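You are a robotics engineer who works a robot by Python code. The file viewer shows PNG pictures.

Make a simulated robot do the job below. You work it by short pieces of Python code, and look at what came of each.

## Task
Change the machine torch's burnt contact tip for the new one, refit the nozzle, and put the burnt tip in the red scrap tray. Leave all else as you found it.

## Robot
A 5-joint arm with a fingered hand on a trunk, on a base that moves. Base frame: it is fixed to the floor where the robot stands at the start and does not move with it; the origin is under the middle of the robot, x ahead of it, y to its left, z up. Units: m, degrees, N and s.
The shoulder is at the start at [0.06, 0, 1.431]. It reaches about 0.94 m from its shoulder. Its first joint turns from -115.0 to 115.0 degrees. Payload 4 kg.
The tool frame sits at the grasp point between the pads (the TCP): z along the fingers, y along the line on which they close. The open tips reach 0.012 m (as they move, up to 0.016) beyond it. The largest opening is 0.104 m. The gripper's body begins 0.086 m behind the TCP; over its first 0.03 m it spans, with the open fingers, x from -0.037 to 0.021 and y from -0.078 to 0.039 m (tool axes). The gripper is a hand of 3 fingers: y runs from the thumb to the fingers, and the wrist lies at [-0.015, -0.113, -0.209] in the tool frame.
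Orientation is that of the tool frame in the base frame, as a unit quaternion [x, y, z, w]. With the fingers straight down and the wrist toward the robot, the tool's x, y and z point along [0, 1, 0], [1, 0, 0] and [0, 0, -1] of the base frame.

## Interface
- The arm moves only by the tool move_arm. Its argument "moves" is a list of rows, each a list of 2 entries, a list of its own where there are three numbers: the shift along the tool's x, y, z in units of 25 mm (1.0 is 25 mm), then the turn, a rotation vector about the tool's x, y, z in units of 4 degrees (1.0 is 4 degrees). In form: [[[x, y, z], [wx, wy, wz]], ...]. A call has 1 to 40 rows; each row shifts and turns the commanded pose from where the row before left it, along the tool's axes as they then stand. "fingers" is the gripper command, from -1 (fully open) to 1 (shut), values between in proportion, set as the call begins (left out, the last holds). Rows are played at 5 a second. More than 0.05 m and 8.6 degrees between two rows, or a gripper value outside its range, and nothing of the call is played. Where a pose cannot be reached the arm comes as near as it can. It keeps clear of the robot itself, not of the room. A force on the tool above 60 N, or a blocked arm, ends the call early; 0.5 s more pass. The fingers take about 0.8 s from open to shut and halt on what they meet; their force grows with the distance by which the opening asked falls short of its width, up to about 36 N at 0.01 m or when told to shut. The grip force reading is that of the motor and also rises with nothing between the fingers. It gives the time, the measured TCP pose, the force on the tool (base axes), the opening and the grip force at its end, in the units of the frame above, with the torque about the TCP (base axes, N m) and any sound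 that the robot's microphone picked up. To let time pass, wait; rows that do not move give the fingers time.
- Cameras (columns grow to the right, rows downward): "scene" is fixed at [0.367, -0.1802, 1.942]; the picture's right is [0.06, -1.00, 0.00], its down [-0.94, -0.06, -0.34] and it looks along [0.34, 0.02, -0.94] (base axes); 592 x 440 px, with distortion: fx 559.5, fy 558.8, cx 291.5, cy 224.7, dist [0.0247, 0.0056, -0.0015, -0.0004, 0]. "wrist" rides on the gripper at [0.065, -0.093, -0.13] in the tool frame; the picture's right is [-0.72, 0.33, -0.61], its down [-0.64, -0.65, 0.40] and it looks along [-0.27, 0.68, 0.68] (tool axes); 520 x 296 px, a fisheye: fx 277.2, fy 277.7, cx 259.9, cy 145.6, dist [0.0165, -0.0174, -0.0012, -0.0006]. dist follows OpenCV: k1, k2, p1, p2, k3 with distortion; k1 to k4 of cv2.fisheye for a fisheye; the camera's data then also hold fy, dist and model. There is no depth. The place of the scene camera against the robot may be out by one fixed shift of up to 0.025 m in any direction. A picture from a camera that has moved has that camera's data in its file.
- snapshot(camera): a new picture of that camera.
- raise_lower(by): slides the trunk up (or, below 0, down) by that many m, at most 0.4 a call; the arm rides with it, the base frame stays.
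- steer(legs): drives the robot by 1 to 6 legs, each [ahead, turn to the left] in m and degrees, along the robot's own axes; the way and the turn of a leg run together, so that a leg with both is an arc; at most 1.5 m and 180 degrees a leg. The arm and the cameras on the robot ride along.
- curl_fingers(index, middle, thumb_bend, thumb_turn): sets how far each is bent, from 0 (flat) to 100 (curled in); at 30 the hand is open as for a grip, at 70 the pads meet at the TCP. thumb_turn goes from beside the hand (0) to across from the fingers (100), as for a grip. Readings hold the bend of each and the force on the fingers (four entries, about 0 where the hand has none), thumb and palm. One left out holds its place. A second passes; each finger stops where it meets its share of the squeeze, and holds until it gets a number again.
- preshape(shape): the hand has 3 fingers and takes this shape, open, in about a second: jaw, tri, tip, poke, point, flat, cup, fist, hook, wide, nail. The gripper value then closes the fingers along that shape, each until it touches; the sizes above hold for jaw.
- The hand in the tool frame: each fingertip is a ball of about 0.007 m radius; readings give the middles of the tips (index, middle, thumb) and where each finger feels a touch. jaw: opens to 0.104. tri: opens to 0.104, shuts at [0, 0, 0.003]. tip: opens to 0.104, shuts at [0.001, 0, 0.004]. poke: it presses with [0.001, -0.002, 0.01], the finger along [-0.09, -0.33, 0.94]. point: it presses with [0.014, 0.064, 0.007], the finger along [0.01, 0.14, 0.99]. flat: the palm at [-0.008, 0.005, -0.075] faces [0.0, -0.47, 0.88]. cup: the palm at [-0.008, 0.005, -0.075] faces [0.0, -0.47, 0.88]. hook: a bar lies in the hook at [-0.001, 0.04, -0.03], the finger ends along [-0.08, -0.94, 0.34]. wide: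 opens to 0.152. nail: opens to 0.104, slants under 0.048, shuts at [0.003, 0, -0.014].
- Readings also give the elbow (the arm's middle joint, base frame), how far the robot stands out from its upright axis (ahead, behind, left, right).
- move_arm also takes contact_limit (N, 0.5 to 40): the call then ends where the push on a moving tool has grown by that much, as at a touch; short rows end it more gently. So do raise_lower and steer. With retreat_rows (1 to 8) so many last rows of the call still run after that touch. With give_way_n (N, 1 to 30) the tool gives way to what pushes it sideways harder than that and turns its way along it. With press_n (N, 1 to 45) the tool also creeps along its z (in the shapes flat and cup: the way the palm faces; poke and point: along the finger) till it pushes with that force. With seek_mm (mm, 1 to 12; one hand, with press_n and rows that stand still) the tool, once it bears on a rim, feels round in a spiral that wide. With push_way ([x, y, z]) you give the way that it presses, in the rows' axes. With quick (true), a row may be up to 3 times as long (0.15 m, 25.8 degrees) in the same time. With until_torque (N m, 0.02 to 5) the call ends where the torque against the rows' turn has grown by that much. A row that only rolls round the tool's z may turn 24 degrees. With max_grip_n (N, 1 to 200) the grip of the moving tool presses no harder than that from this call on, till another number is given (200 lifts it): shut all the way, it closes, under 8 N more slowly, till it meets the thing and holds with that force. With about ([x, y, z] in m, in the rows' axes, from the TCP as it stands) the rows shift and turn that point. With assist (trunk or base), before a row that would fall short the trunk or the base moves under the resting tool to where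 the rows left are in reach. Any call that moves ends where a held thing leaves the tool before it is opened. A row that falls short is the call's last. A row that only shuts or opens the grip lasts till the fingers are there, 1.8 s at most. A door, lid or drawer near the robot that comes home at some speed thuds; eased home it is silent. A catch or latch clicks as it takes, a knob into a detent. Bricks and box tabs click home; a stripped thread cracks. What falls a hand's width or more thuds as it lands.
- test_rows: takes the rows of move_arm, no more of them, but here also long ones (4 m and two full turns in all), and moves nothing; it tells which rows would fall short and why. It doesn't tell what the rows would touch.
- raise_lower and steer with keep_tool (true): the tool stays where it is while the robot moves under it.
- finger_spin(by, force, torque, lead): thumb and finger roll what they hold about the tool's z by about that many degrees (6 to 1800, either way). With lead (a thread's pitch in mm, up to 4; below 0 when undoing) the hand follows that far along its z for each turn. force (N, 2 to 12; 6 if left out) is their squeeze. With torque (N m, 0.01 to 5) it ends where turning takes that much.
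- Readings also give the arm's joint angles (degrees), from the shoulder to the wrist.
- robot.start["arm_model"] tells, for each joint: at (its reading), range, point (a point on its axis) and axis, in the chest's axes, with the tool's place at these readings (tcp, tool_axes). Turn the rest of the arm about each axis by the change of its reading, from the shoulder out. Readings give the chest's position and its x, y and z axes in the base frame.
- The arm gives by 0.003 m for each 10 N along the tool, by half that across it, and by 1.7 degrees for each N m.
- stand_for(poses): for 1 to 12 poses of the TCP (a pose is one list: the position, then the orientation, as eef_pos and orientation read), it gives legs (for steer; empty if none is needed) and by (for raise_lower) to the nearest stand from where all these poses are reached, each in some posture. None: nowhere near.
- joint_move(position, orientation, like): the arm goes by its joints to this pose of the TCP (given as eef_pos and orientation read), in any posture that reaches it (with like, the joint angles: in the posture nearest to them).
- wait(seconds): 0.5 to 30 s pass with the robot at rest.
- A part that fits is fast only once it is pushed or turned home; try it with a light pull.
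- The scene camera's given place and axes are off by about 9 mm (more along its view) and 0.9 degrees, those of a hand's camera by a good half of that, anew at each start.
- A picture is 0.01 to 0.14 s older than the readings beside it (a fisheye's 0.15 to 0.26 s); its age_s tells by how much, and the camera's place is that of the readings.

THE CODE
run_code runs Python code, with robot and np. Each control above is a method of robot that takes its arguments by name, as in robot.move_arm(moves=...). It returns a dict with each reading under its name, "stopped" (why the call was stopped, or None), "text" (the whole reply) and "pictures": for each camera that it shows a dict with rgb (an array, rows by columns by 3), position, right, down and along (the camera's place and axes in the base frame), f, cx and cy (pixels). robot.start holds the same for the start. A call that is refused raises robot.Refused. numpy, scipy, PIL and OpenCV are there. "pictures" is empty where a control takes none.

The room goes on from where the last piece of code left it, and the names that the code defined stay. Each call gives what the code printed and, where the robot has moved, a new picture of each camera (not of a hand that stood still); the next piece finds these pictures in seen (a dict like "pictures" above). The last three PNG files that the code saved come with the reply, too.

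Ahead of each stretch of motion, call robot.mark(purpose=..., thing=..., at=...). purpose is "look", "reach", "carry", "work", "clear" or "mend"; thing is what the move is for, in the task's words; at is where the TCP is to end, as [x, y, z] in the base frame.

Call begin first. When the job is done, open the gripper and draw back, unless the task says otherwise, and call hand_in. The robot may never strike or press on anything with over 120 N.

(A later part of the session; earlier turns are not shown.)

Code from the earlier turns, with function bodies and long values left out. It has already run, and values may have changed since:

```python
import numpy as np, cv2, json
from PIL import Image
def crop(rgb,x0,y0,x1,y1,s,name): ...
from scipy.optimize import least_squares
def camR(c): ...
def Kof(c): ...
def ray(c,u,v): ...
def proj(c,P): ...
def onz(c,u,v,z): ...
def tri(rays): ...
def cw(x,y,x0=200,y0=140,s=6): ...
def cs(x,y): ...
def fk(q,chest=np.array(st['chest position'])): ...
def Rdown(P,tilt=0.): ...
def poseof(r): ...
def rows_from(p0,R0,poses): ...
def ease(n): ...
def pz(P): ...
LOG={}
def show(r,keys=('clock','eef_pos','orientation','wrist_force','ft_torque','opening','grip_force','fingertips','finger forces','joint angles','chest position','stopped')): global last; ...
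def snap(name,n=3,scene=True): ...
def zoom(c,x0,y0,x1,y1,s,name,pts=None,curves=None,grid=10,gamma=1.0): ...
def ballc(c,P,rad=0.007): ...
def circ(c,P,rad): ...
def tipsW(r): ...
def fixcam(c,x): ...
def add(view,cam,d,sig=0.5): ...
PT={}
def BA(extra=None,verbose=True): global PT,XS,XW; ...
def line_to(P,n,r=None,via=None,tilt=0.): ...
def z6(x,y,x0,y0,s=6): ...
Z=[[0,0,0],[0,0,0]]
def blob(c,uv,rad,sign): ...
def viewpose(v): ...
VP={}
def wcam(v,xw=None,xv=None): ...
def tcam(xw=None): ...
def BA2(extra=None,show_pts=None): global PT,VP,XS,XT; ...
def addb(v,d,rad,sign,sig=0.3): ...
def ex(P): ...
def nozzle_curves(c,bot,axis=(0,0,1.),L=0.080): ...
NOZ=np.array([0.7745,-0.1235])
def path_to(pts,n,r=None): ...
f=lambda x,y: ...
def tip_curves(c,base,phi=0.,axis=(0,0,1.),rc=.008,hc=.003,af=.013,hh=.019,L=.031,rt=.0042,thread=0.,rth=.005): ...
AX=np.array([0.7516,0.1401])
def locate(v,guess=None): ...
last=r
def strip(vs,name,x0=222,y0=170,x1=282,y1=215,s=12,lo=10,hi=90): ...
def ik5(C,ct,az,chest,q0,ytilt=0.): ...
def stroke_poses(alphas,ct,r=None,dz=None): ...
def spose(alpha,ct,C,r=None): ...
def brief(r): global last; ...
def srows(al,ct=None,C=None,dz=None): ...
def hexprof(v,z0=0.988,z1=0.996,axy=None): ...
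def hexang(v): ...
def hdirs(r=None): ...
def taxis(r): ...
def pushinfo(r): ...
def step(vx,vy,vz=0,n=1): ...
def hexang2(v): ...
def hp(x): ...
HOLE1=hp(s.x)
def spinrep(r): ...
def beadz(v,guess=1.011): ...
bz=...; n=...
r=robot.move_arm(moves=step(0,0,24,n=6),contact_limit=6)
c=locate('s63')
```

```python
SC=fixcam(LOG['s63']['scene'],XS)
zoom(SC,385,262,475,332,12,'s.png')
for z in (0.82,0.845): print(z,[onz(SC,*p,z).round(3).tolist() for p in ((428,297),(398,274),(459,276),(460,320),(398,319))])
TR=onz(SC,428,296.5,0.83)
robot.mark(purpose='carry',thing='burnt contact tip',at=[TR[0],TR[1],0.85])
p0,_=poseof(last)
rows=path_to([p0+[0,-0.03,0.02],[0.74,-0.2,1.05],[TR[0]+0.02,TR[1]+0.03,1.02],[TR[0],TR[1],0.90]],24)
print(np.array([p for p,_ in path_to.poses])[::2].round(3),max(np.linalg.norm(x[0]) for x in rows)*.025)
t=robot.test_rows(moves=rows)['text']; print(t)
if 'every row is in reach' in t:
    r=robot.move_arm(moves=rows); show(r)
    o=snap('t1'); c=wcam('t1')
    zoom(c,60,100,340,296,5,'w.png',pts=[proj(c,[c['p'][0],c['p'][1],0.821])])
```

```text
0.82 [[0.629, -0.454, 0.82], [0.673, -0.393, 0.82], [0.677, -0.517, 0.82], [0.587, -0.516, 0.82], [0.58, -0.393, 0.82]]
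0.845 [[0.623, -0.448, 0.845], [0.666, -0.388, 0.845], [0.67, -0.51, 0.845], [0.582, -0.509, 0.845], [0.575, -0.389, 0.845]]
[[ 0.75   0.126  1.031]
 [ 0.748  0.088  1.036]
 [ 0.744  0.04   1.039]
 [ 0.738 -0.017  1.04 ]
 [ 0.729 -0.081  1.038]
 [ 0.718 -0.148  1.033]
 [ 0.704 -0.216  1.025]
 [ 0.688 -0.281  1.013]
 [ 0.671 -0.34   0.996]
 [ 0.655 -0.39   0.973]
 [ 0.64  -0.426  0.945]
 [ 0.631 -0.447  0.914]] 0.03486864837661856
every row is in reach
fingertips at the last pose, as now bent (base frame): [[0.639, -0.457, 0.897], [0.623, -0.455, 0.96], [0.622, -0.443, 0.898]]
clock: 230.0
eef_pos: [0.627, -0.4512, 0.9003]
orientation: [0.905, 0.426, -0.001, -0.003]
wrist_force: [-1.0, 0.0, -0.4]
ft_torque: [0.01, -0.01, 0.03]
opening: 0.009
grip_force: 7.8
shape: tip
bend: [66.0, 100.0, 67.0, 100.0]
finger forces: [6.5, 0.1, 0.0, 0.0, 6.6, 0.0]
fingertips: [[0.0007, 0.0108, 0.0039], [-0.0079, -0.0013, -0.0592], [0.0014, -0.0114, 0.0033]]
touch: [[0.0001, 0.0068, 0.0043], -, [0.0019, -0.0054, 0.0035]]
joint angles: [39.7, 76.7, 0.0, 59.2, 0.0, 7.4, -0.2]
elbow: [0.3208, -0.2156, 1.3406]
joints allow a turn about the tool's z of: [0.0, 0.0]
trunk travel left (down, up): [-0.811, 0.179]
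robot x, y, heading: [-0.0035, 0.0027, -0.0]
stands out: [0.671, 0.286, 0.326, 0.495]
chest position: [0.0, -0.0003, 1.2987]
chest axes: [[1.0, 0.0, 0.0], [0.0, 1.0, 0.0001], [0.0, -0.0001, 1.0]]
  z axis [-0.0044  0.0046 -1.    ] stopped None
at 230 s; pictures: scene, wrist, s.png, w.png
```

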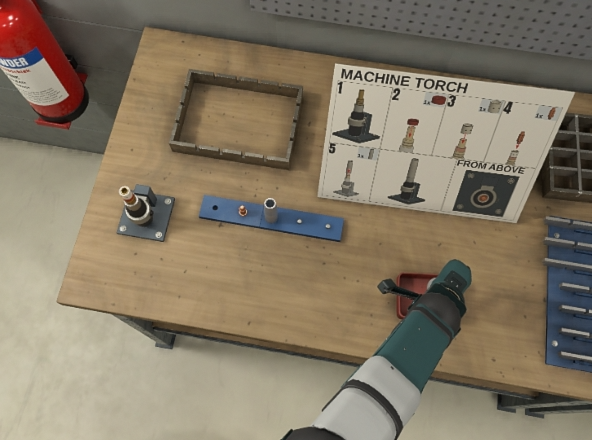

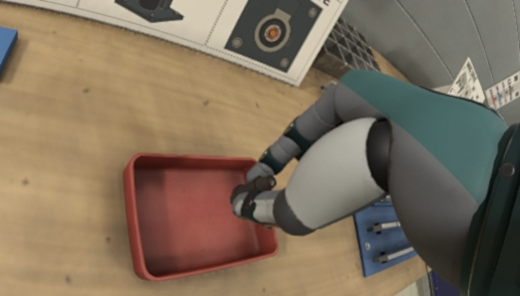

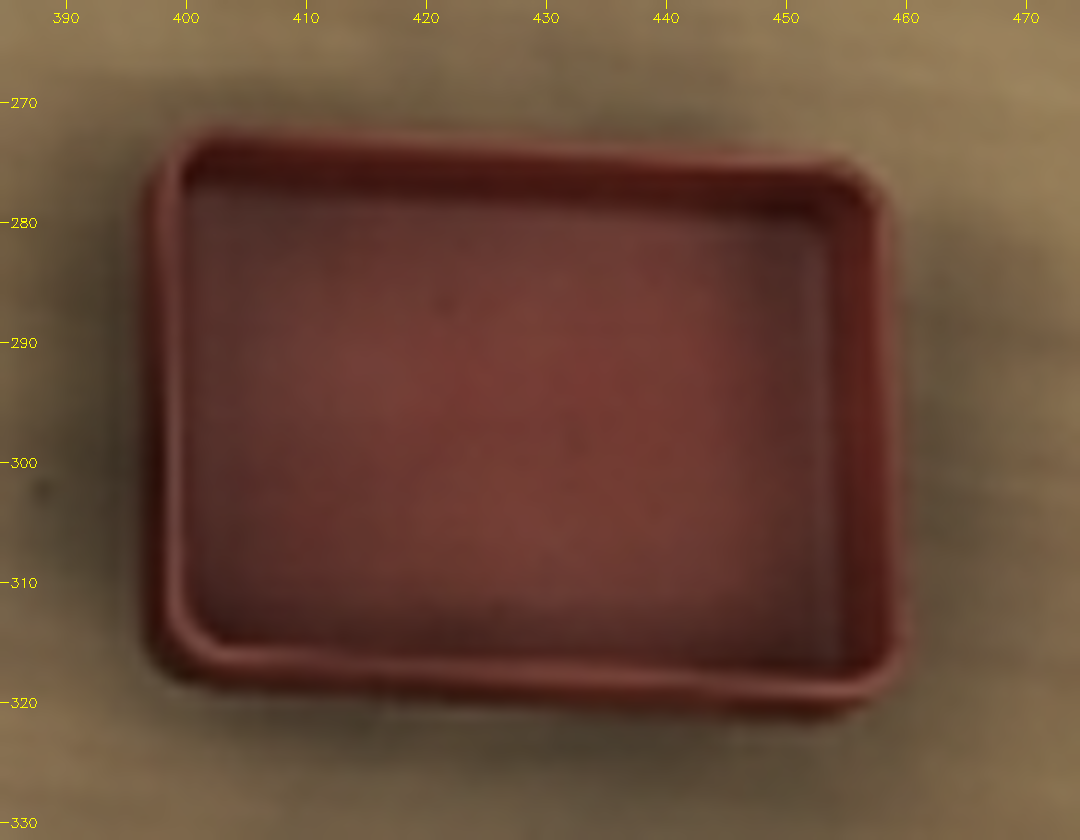

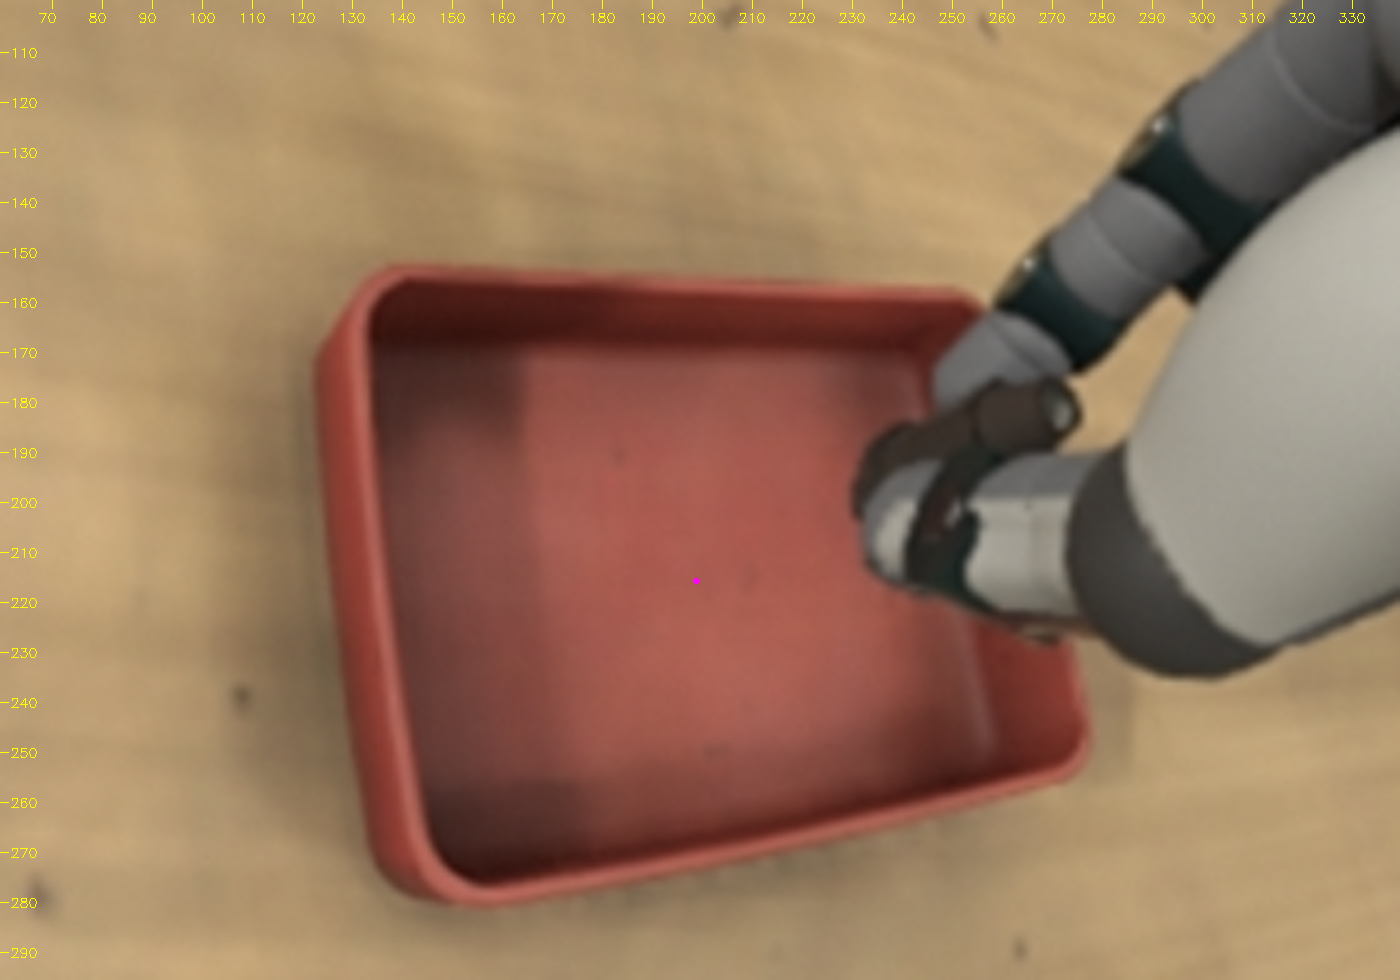

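```python
rows=line_to([TR[0],TR[1],0.857],5)+[[[0,0,0.003/.025],[0,0,0]]]*5
r=robot.move_arm(moves=rows,contact_limit=2); show(r)
o=snap('t2',scene=False); c=wcam('t2')
zoom(c,130,100,340,296,6,'w.png')
```

```text
clock: 233.2
eef_pos: [0.631, -0.4508, 0.8488]
orientation: [0.904, 0.428, 0.001, 0.003]
wrist_force: [-0.7, -0.3, -0.1]
ft_torque: [-0.02, 0.01, 0.0]
opening: 0.0089
grip_force: 8.2
shape: tip
bend: [66.0, 100.0, 67.0, 100.0]
finger forces: [6.9, 0.0, 0.0, 0.0, 6.7, 0.0]
fingertips: [[0.0007, 0.0108, 0.0039], [-0.0079, -0.0013, -0.0592], [0.0004, -0.0111, 0.0036]]
touch: [[-0.0004, 0.0069, 0.003], -, [0.0014, -0.0058, 0.0029]]
joint angles: [39.5, 85.0, 0.0, 51.6, 0.0, 6.0, -0.1]
elbow: [0.3237, -0.2184, 1.2878]
joints allow a turn about the tool's z of: [0.0, 0.0]
trunk travel left (down, up): [-0.811, 0.179]
robot x, y, heading: [-0.0035, 0.0027, -0.0]
stands out: [0.672, 0.286, 0.326, 0.494]
chest position: [-0.0001, -0.0002, 1.2986]
chest axes: [[1.0, 0.0, 0.0001], [0.0, 1.0, 0.0], [-0.0001, 0.0, 1.0]]
stopped in row 10: the force on the tool changed by as much as was asked; the commanded pose now lies on the row's line, as far along as the tool got
  z axis [ 0.0044 -0.0046 -1.    ] stopped stopped in row 10: the force on the tool changed by as much as was asked; the commanded pose now lies on the row's line, as far along as the tool got
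at 233 s; pictures: scene, wrist, w.png
```

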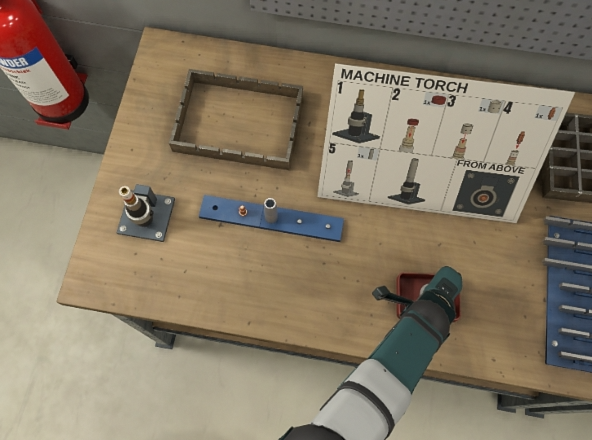

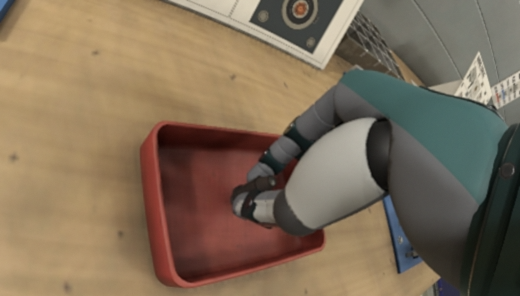

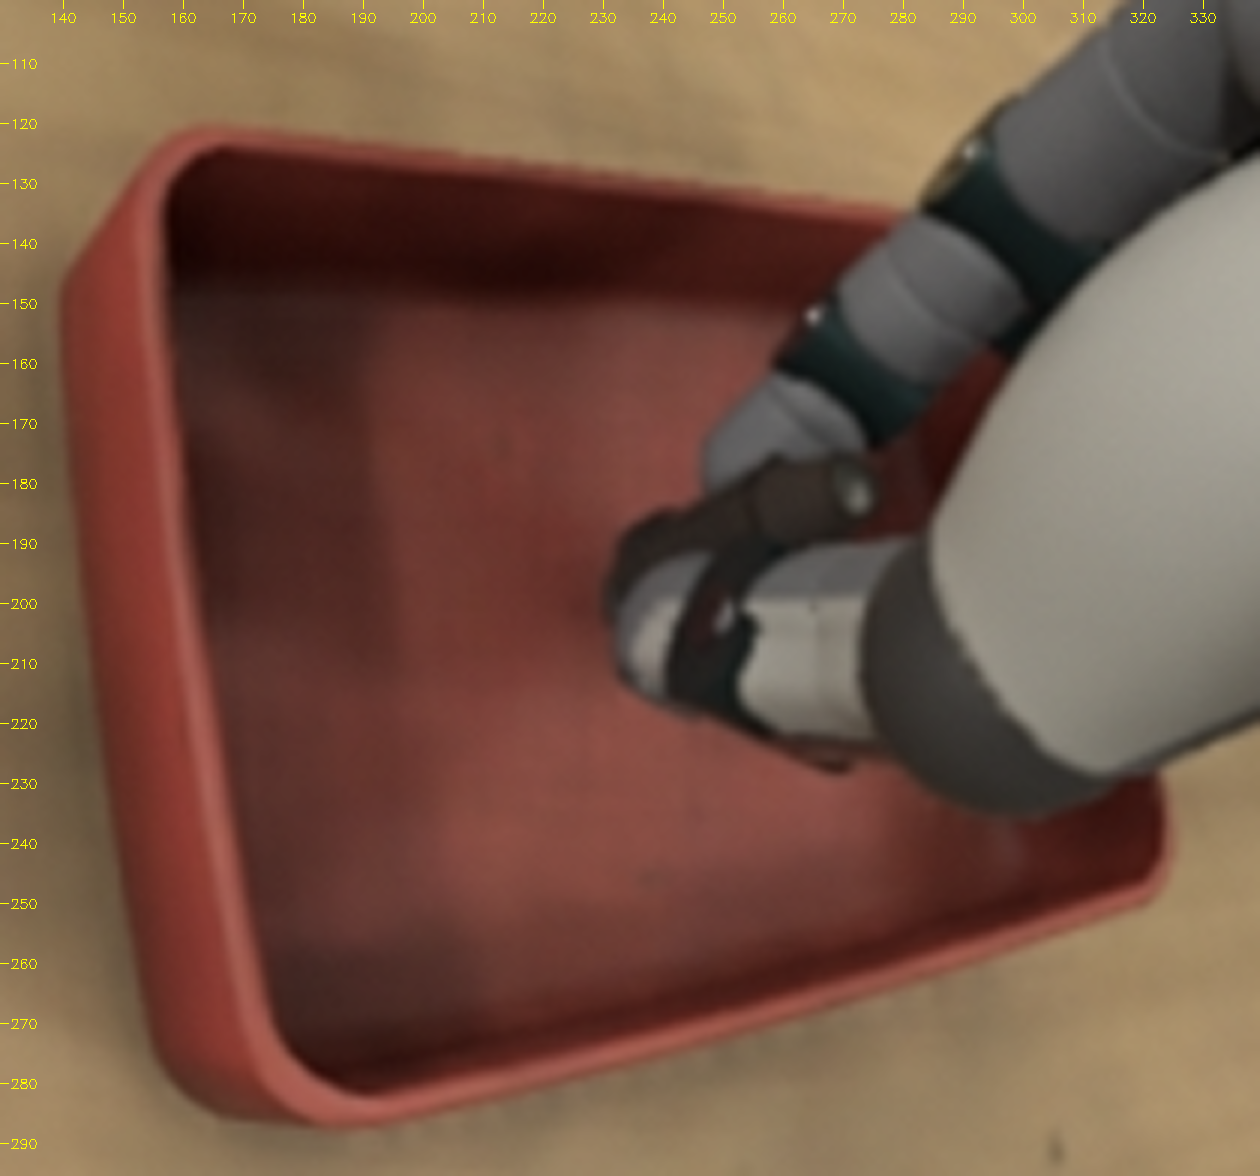

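```python
import inspect
o=snap('t1')
Image.fromarray(cv2.resize(o['wrist']['rgb'],None,fx=2,fy=2,interpolation=cv2.INTER_CUBIC)).save('a.png')
Image.fromarray(cv2.resize(o['scene']['rgb'],None,fx=2,fy=2,interpolation=cv2.INTER_CUBIC)).save('b.png')
```

```text
at 233 s; pictures: a.png, b.png
```

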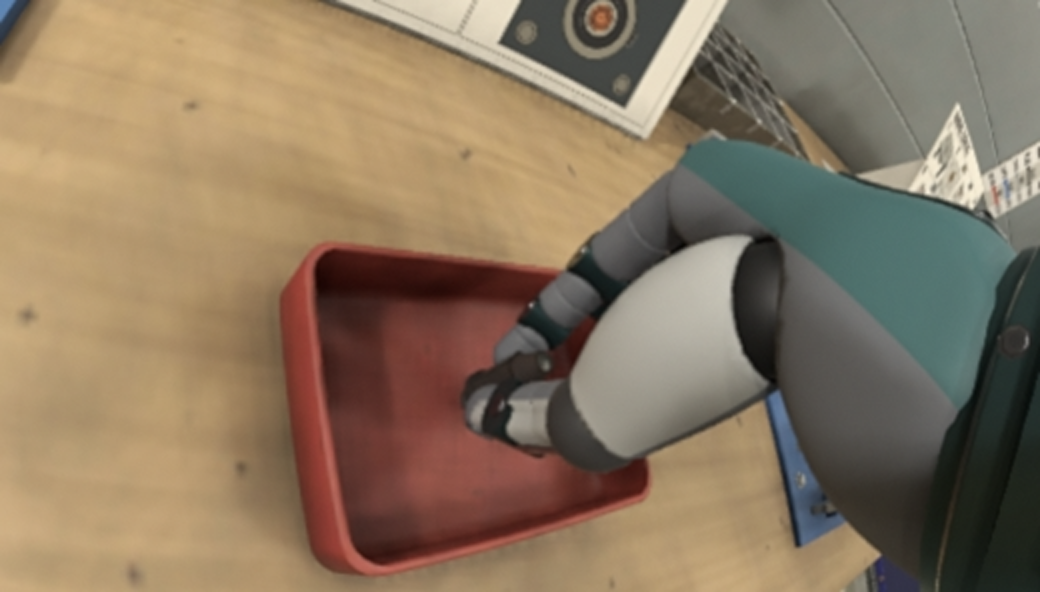

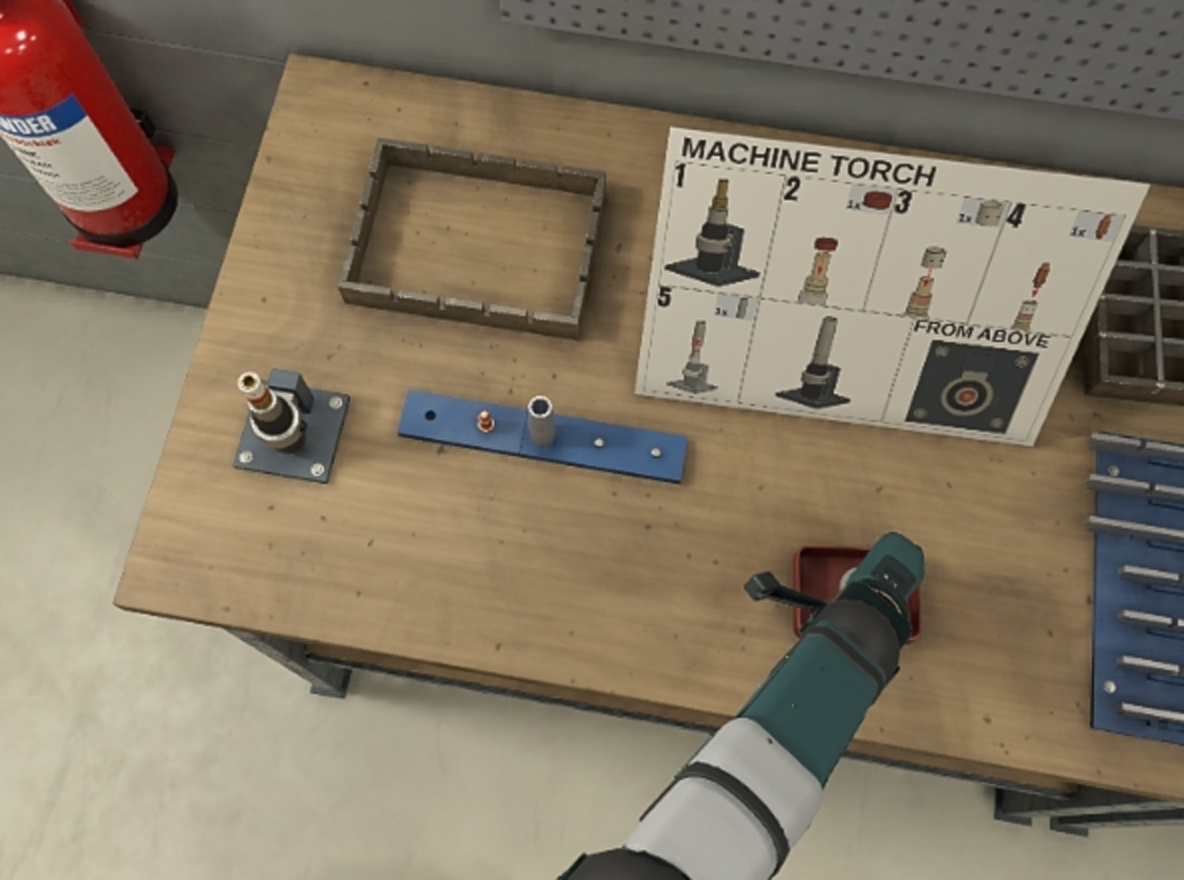

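```python
p0,R0=poseof(last)
robot.mark(purpose='clear',thing='burnt contact tip',at=[float(p0[0]),float(p0[1]),0.90])
rows=[Z,Z,Z]+line_to([p0[0],p0[1],0.90],5)
r=robot.move_arm(moves=rows,fingers=0.4); brief(r)
o=snap('t2',n=2)
Image.fromarray(cv2.resize(o['wrist']['rgb'],None,fx=2,fy=2,interpolation=cv2.INTER_CUBIC)).save('a.png')
NT=PT['tiptop'][:2].copy()
Rn=Rdown([*NT,0.85]); print(Rn.round(3))
```

```text
236.3 F [0.2, -0.9, 0.3] T [-0.03, -0.05, 0.02] op 0.0286 ff 0.0 0.1 0.0 tips [0.0, 0.0226, 0.0045] [0.0012, -0.0235, 0.0029]  None
[[ 0.109  0.994  0.   ]
 [ 0.994 -0.109  0.   ]
 [ 0.     0.    -1.   ]]
at 236 s; pictures: scene, wrist, a.png
```

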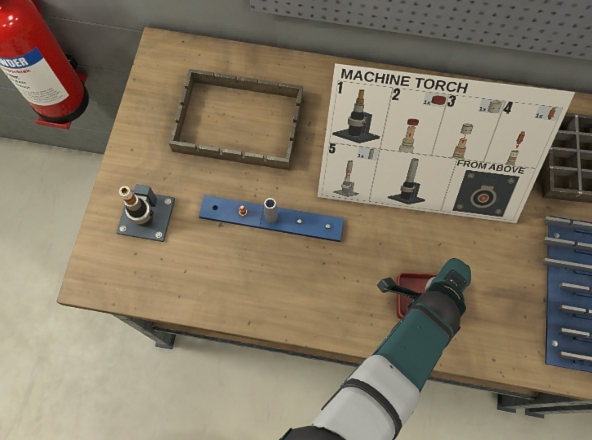

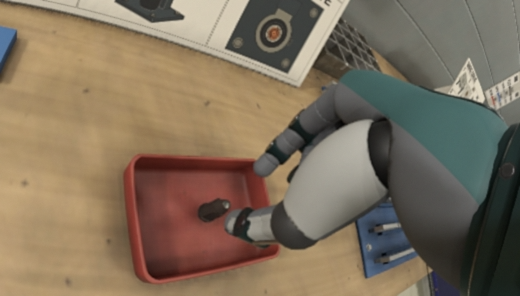

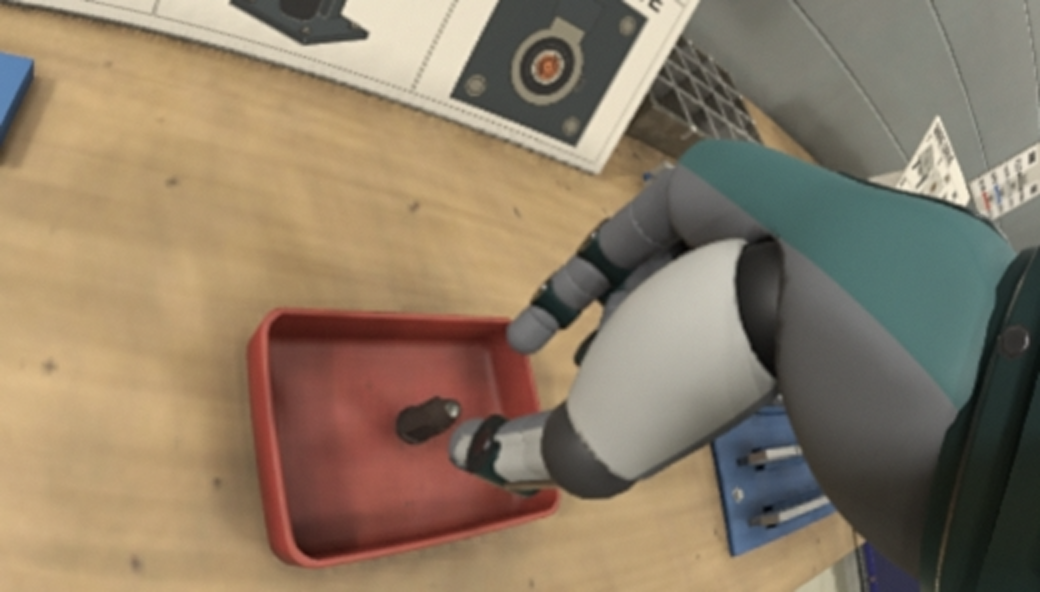

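```python
Pn=np.r_[NT,0.882]-Rn@np.array([0.0005,-0.001,0])
robot.mark(purpose='reach',thing='new contact tip',at=[float(Pn[0]),float(Pn[1]),0.847])
p0,_=poseof(last)
rows=path_to([[p0[0],p0[1],0.97],[0.70,-0.22,0.99],[0.765,-0.06,1.0],[Pn[0],Pn[1],0.96],Pn],20)
for p,R in path_to.poses: print(p.round(3), round(np.hypot(*(p[:2]-NOZ)),3))
print(np.abs(np.array([r_[0] for r_ in rows])).max(), np.abs(np.array([r_[1] for r_ in rows])).max())
print(robot.test_rows(moves=rows)['text'])
```

```text
[ 0.631 -0.448  0.913] 0.354
[ 0.635 -0.437  0.926] 0.343
[ 0.64  -0.42   0.937] 0.326
[ 0.646 -0.401  0.946] 0.305
[ 0.654 -0.378  0.954] 0.281
[ 0.662 -0.352  0.96 ] 0.255
[ 0.671 -0.325  0.966] 0.227
[ 0.681 -0.296  0.971] 0.196
[ 0.692 -0.267  0.975] 0.165
[ 0.703 -0.237  0.978] 0.134
[ 0.714 -0.207  0.979] 0.103
[ 0.726 -0.177  0.979] 0.073
[ 0.737 -0.149  0.977] 0.045
[ 0.749 -0.122  0.973] 0.026
[ 0.76  -0.098  0.965] 0.029
[ 0.77  -0.08   0.951] 0.044
[ 0.778 -0.069  0.933] 0.054
[ 0.781 -0.066  0.913] 0.058
[ 0.782 -0.065  0.896] 0.059
[ 0.783 -0.065  0.882] 0.059
1.2853716154979582 0.6691073630719627
every row is in reach
fingertips at the last pose, as now bent (base frame): [[0.808, -0.068, 0.878], [0.78, -0.074, 0.93], [0.761, -0.063, 0.879]]
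at 236 s; pictures: scene, wrist
```

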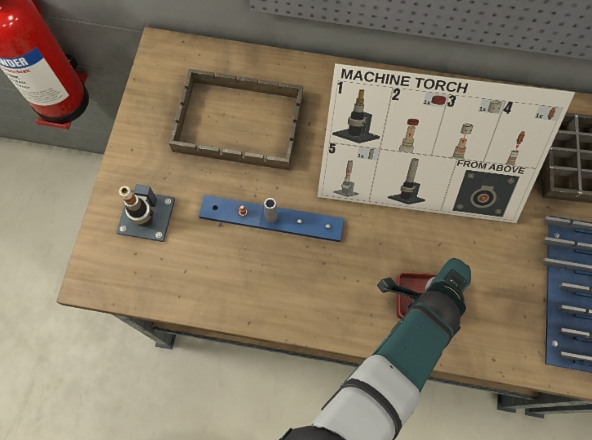

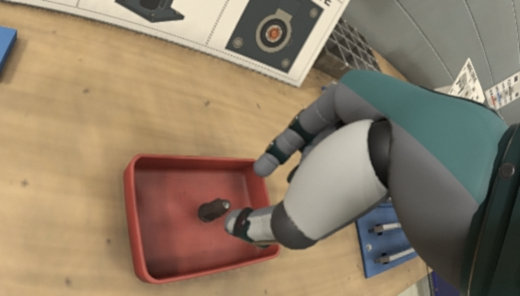

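```python
r=robot.move_arm(moves=rows,fingers=0.4); brief(r); print(r['eef_pos'])
o=snap('t3')
c=locate('t3',(('hole',5.5,-1),('k1',3,-1),('k2',3,-1),('sp3',3,-1),('b2',8,1),('b3',7,1)))
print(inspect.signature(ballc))
base=np.r_[NT,0.830]
zoom(c,170,130,330,260,7,'a.png',curves=tip_curves(c,base,phi=-6,hh=.021),pts=[proj(c,np.r_[NT,z]) for z in (0.8612,)])
zoom(c,170,130,330,260,7,'b.png')
print('tip axis in tool', c['R'].T@(np.r_[NT,0.8435]-c['p']))
```

```text
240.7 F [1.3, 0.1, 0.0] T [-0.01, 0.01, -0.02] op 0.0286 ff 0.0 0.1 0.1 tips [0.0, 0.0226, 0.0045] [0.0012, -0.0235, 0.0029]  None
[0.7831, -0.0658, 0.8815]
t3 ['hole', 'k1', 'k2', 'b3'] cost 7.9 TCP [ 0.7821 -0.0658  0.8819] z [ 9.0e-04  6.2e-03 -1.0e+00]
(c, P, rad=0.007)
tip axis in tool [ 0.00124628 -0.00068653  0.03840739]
at 241 s; pictures: scene, wrist, a.png, b.png
```

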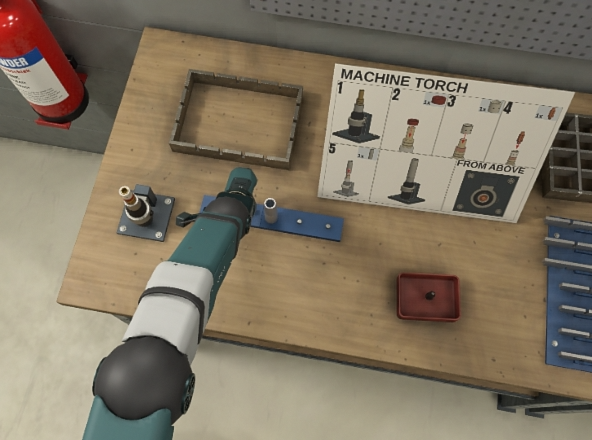

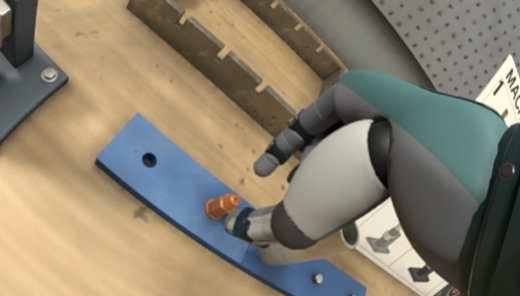

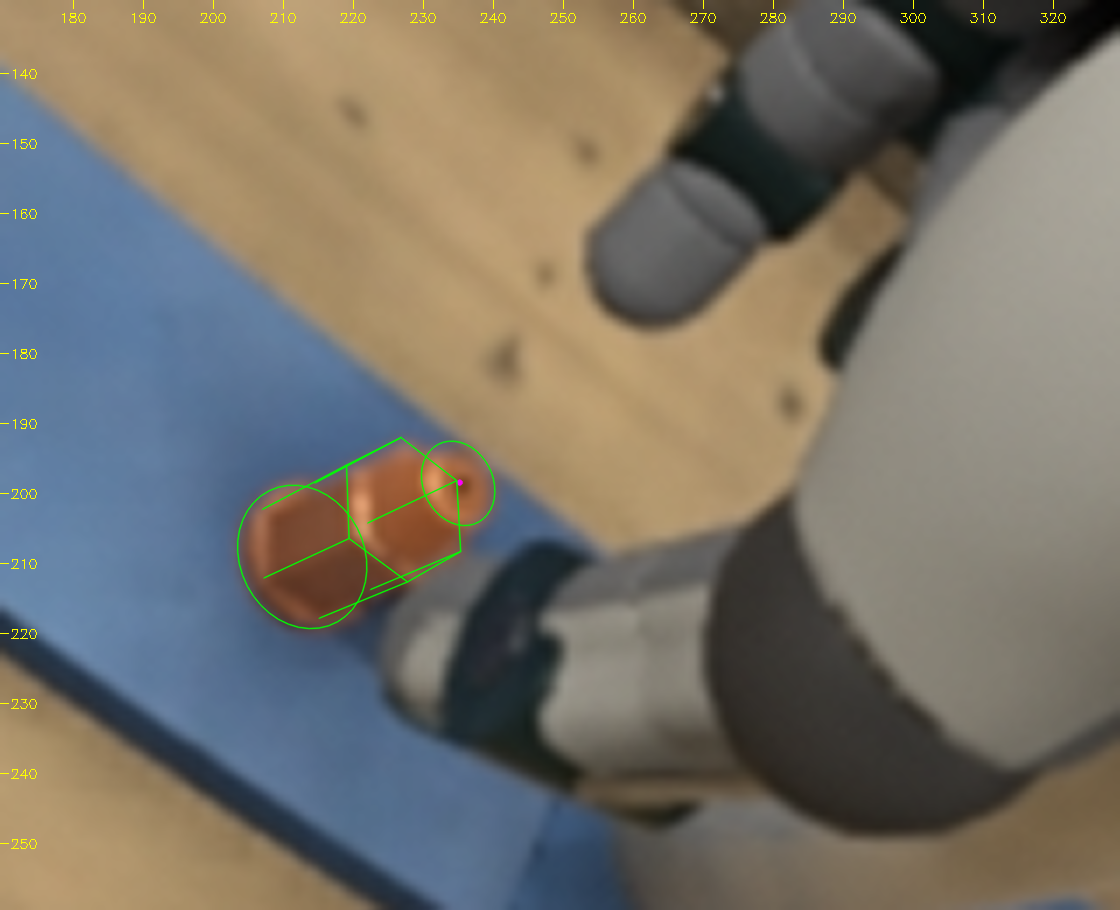

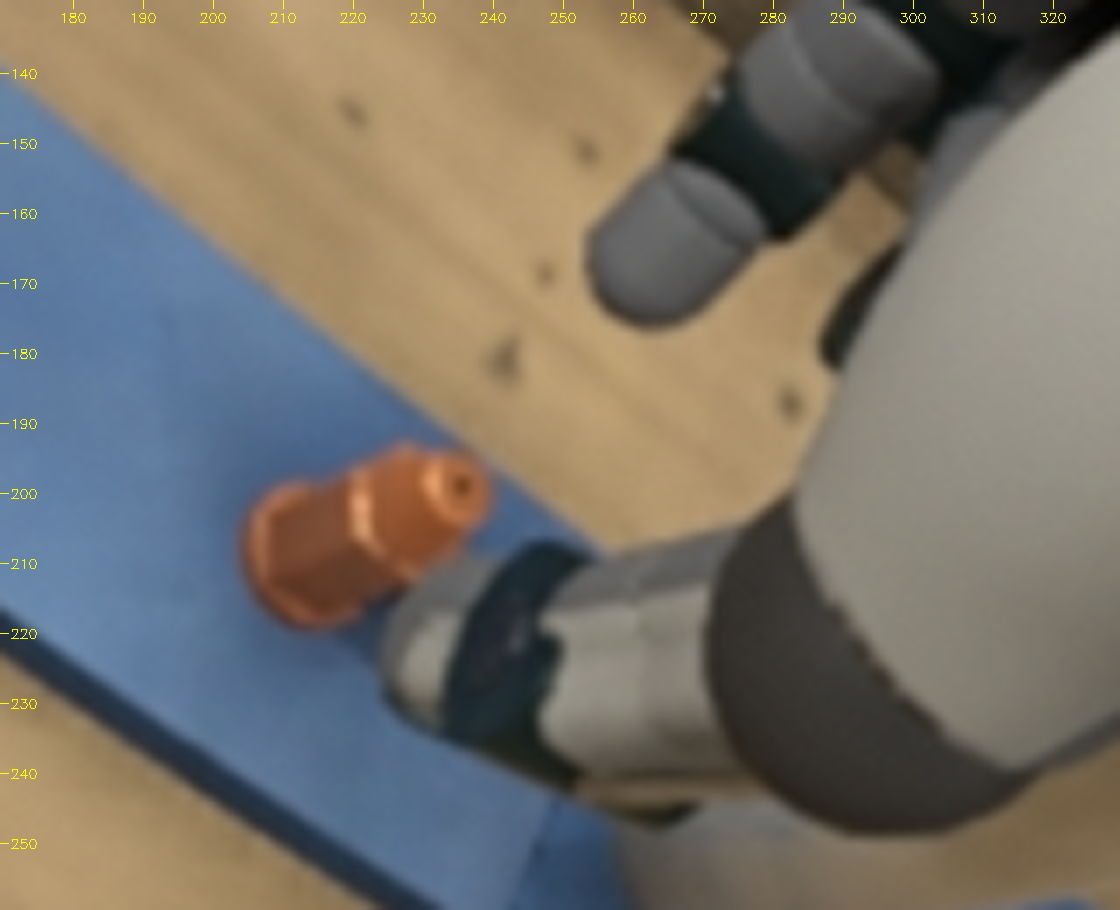

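```python
tt=c['R'].T@(np.r_[NT,0.8430]-c['p'])-np.array([0.0005,-0.0005,0.0035])
print(tt)
e=np.diff(np.r_[0,ease(5)])
rows=[[(tt*k/0.025).tolist(),[0,0,0]] for k in e]
r=robot.move_arm(moves=rows,fingers=0.45); brief(r); print(r['eef_pos'])
o=snap('t4',scene=False)
c=locate('t4',(('hole',6.5,-1),('k1',3,-1),('k2',3,-1),('sp3',3,-1),('b2',8,1),('b3',7,1)))
zoom(c,190,130,330,250,8,'a.png',curves=tip_curves(c,base,phi=-6,hh=.021))
print('tip axis in tool', c['R'].T@(np.r_[NT,0.843]-c['p']))
```

```text
[ 0.00074315 -0.00018665  0.03540738]
242.0 F [0.4, 0.4, 0.1] T [-0.01, -0.01, 0.02] op 0.0267 ff 0.0 0.1 0.0 tips [0.0001, 0.0225, 0.0046] [0.0005, -0.0218, 0.0021]  None
[0.7845, -0.0652, 0.8452]
t4 ['b3'] cost 2.4 TCP [ 0.7846 -0.0641  0.8462] z [ 0.0012  0.0051 -1.    ]
tip axis in tool [-0.00048366 -0.00296076  0.00323549]
at 242 s; pictures: scene, wrist, a.png
```

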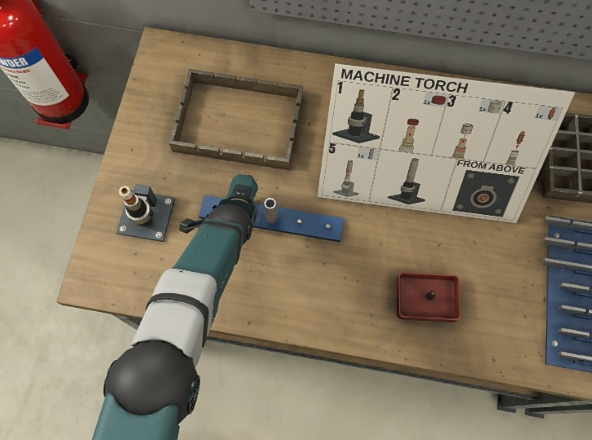

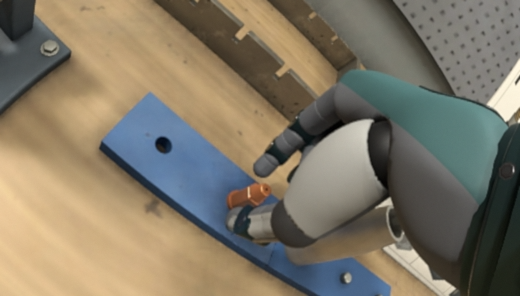

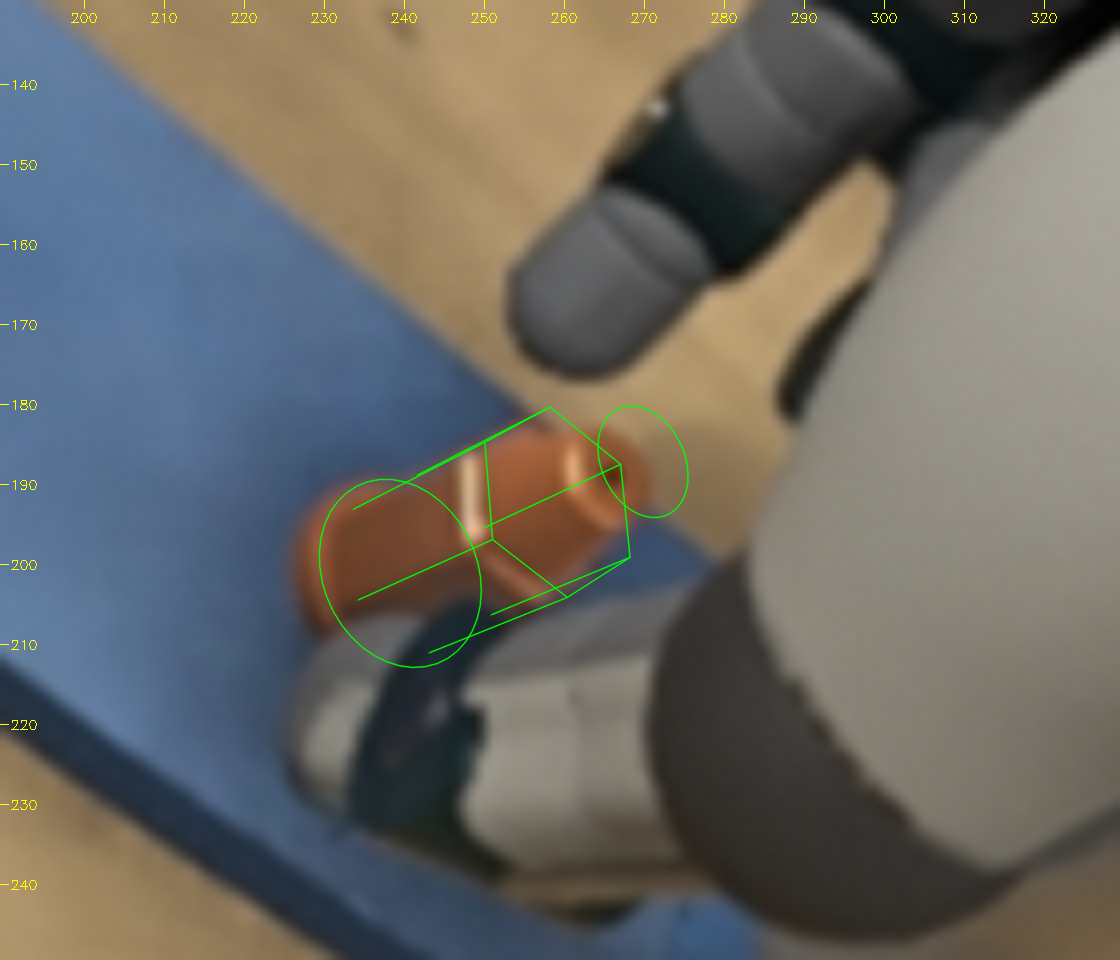

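```python
def locate2(v,feats,extra=(),thr=6):
    c0=wcam(v,xv=np.zeros(6)); img=LOG[v]['wrist']; obs=[]
    for n,rad,sg in feats:
        uv=proj(c0,PT[n])
        if not(8<uv[0]<512 and 8<uv[1]<289): continue
        b=blob(img,uv,rad,sg); b=blob(img,b,rad,sg)
        print('  ',n,np.round(uv,1),np.round(b,1))
        if np.all(np.isfinite(b)) and np.hypot(*(b-uv))<thr: obs.append((PT[n],np.array(b)))
    obs+= [(np.array(a),np.array(b)) for a,b in extra]
    def res(x):
        c=wcam(v,xv=x); return np.r_[np.concatenate([(proj(c,P)-b)/.35 for P,b in obs]),x/([.001]*3+[np.radians(.2)]*3)]
    s=least_squares(res,np.zeros(6),x_scale=.01,loss='soft_l1'); VP[v]=s.x; c=wcam(v)
    print(v,'cost',round(s.cost,1),'TCP',c['p'].round(4),'z',c['R'][:,2].round(4),'res px',(s.fun[:-6]*.35).round(1)); return c
for v in ('t3','t4'):
    c=locate2(v,(('hole',7,-1),('b3',8,1),('peg2',6,1)),extra=[(PT['tiptop'],(235.6,198.8) if v=='t3' else (266.3,188.7))])
    print('tip axis in tool', c['R'].T@(np.r_[NT,0.843]-c['p']))
zoom(c,190,130,330,250,8,'a.png',curves=tip_curves(c,base,phi=-6,hh=.021))
```

```text
hole [147.9 159.4] [148.8 159.4]
   b3 [47.2 73.7] [49.7 74.4]
   peg2 [318.7 278.2] [319.1 278.1]
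t3 cost 3.4 TCP [ 0.7823 -0.0655  0.8816] z [ 5.0e-04  5.7e-03 -1.0e+00] res px [ 0.5  0.1 -0.6 -0.1 -0.1  0.  -0.1 -0.1]
tip axis in tool [ 0.00097427 -0.00085916  0.03860869]
   hole [165.2 140.6] [162.5 143.8]
   b3 [49.5 42.6] [51.3 46.3]
   peg2 [350.7 275.8] [347.6 277.5]
t4 cost 10.4 TCP [ 0.7848 -0.0647  0.849 ] z [ 0.      0.0027 -1.    ] res px [ 1.7 -0.  -1.   0.1 -0.1  0.2 -0.  -0.4]
tip axis in tool [ 8.38529768e-05 -3.29638692e-03  5.95232724e-03]
at 242 s; pictures: a.png
```

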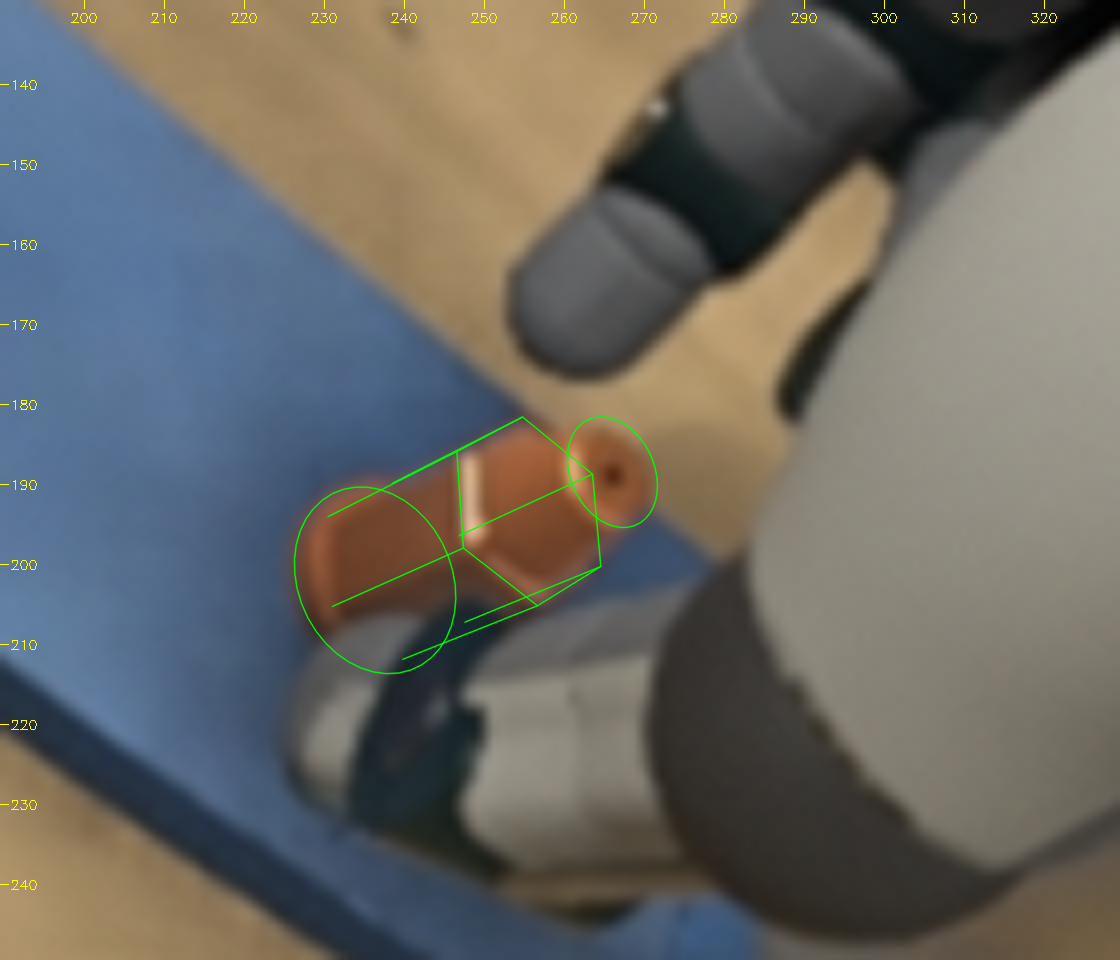

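```python
r=robot.wait(seconds=0.5); brief(r); print(r['eef_pos'])
o=snap('t5',scene=False)
tp=blob(o['wrist'],(266.3,188.7),2.5,-1); print(tp)
c=locate2('t5',(('hole',7,-1),('b3',8,1),('peg2',6,1)))
print('tip axis in tool', c['R'].T@(np.r_[NT,0.843]-c['p']))
zoom(c,190,130,330,250,8,'a.png',curves=tip_curves(c,base,phi=-6,hh=.021))
```

```text
242.5 F [-0.31, 0.21, 0.08] T [-0.01, -0.01, 0.0] op 0.0267 ff 0.0 0.0 0.1 tips [0.0001, 0.0225, 0.0046] [0.0005, -0.0218, 0.0021]  None
[0.7845, -0.0653, 0.8455]
(np.float64(263.9592064199732), np.float64(191.8450735621935))
   hole [164.8 140.8] [164.6 140.7]
   b3 [49.3 42.9] [52.6 42.5]
   peg2 [350.3 275.8] [350.5 276. ]
t5 cost 7.1 TCP [ 0.7838 -0.0652  0.8461] z [ 0.0014  0.0044 -1.    ] res px [ 1.2 -0.3 -1.3  0.1 -0.1  0.1]
tip axis in tool [ 0.00062231 -0.00236063  0.00314715]
at 242 s; pictures: scene, wrist, a.png
```

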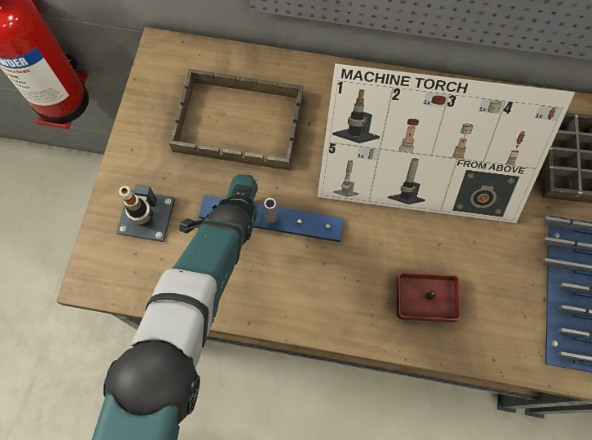

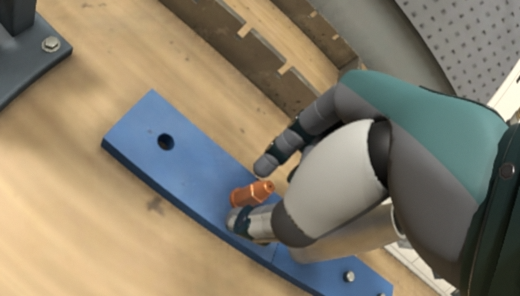

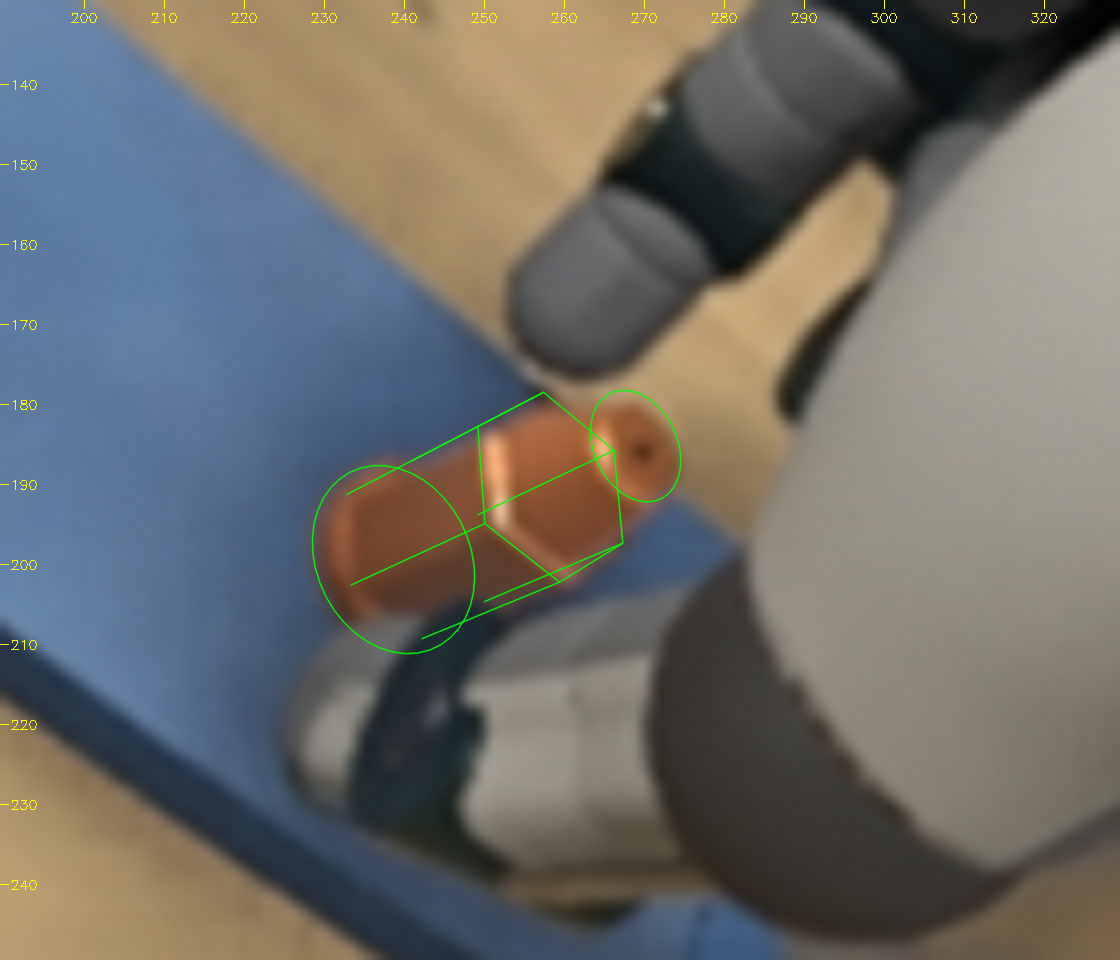

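```python
dx,dy,up=hdirs()
r=robot.move_arm(moves=step(0,-1.8,0.5,1)+[Z]*6,fingers=1,max_grip_n=8); show(r)
o=snap('t6',scene=False)
c=locate2('t6',(('hole',7,-1),('b3',8,1),('peg2',6,1)))
print('tip axis in tool', c['R'].T@(np.r_[NT,0.843]-c['p']))
zoom(c,190,130,330,250,8,'a.png',curves=tip_curves(c,base,phi=-6,hh=.021))
```

```text
clock: 244.2
eef_pos: [0.7831, -0.0646, 0.8475]
orientation: [0.746, 0.666, 0.002, -0.001]
wrist_force: [0.3, -0.9, 0.6]
mean force: [0.04, -0.09, 0.16]
ft_torque: [-0.01, 0.02, 0.01]
opening: 0.0067
grip_force: 7.6
shape: tip
bend: [67.0, 98.0, 65.0, 100.0]
finger forces: [8.0, 0.0, 0.0, 0.0, 7.9, 0.0]
fingertips: [[0.0007, 0.0088, 0.0039], [-0.0092, -0.0028, -0.0543], [0.0, -0.0139, 0.0024]]
touch: [[0.0007, 0.0042, 0.0043], -, [0.0001, -0.008, 0.0032]]
joint angles: [6.4, 85.4, 0.0, 51.1, 0.0, 6.3, 0.2]
elbow: [0.3999, -0.0379, 1.2864]
joints allow a turn about the tool's z of: [0.0, 0.0]
trunk travel left (down, up): [-0.811, 0.179]
robot x, y, heading: [-0.0035, 0.0027, -0.0]
stands out: [0.825, 0.286, 0.326, 0.326]
chest position: [0.0001, -0.0001, 1.2987]
chest axes: [[1.0, 0.0, -0.0001], [0.0, 1.0, 0.0], [0.0001, 0.0, 1.0]]
  z axis [ 0.0017  0.0042 -1.    ] stopped None
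   hole [165.6 140.6] [165.6 139.6]
   b3 [50.7 43.3] [53.7 42.2]
   peg2 [350.  275.1] [350.6 274.5]
t6 cost 6.3 TCP [ 0.7825 -0.0649  0.8465] z [ 0.0021  0.0051 -1.    ] res px [ 1.3 -0.2 -0.9  0.1 -0.2  0.1]
tip axis in tool [ 0.00050584 -0.00096327  0.00351973]
at 244 s; pictures: scene, wrist, a.png
```

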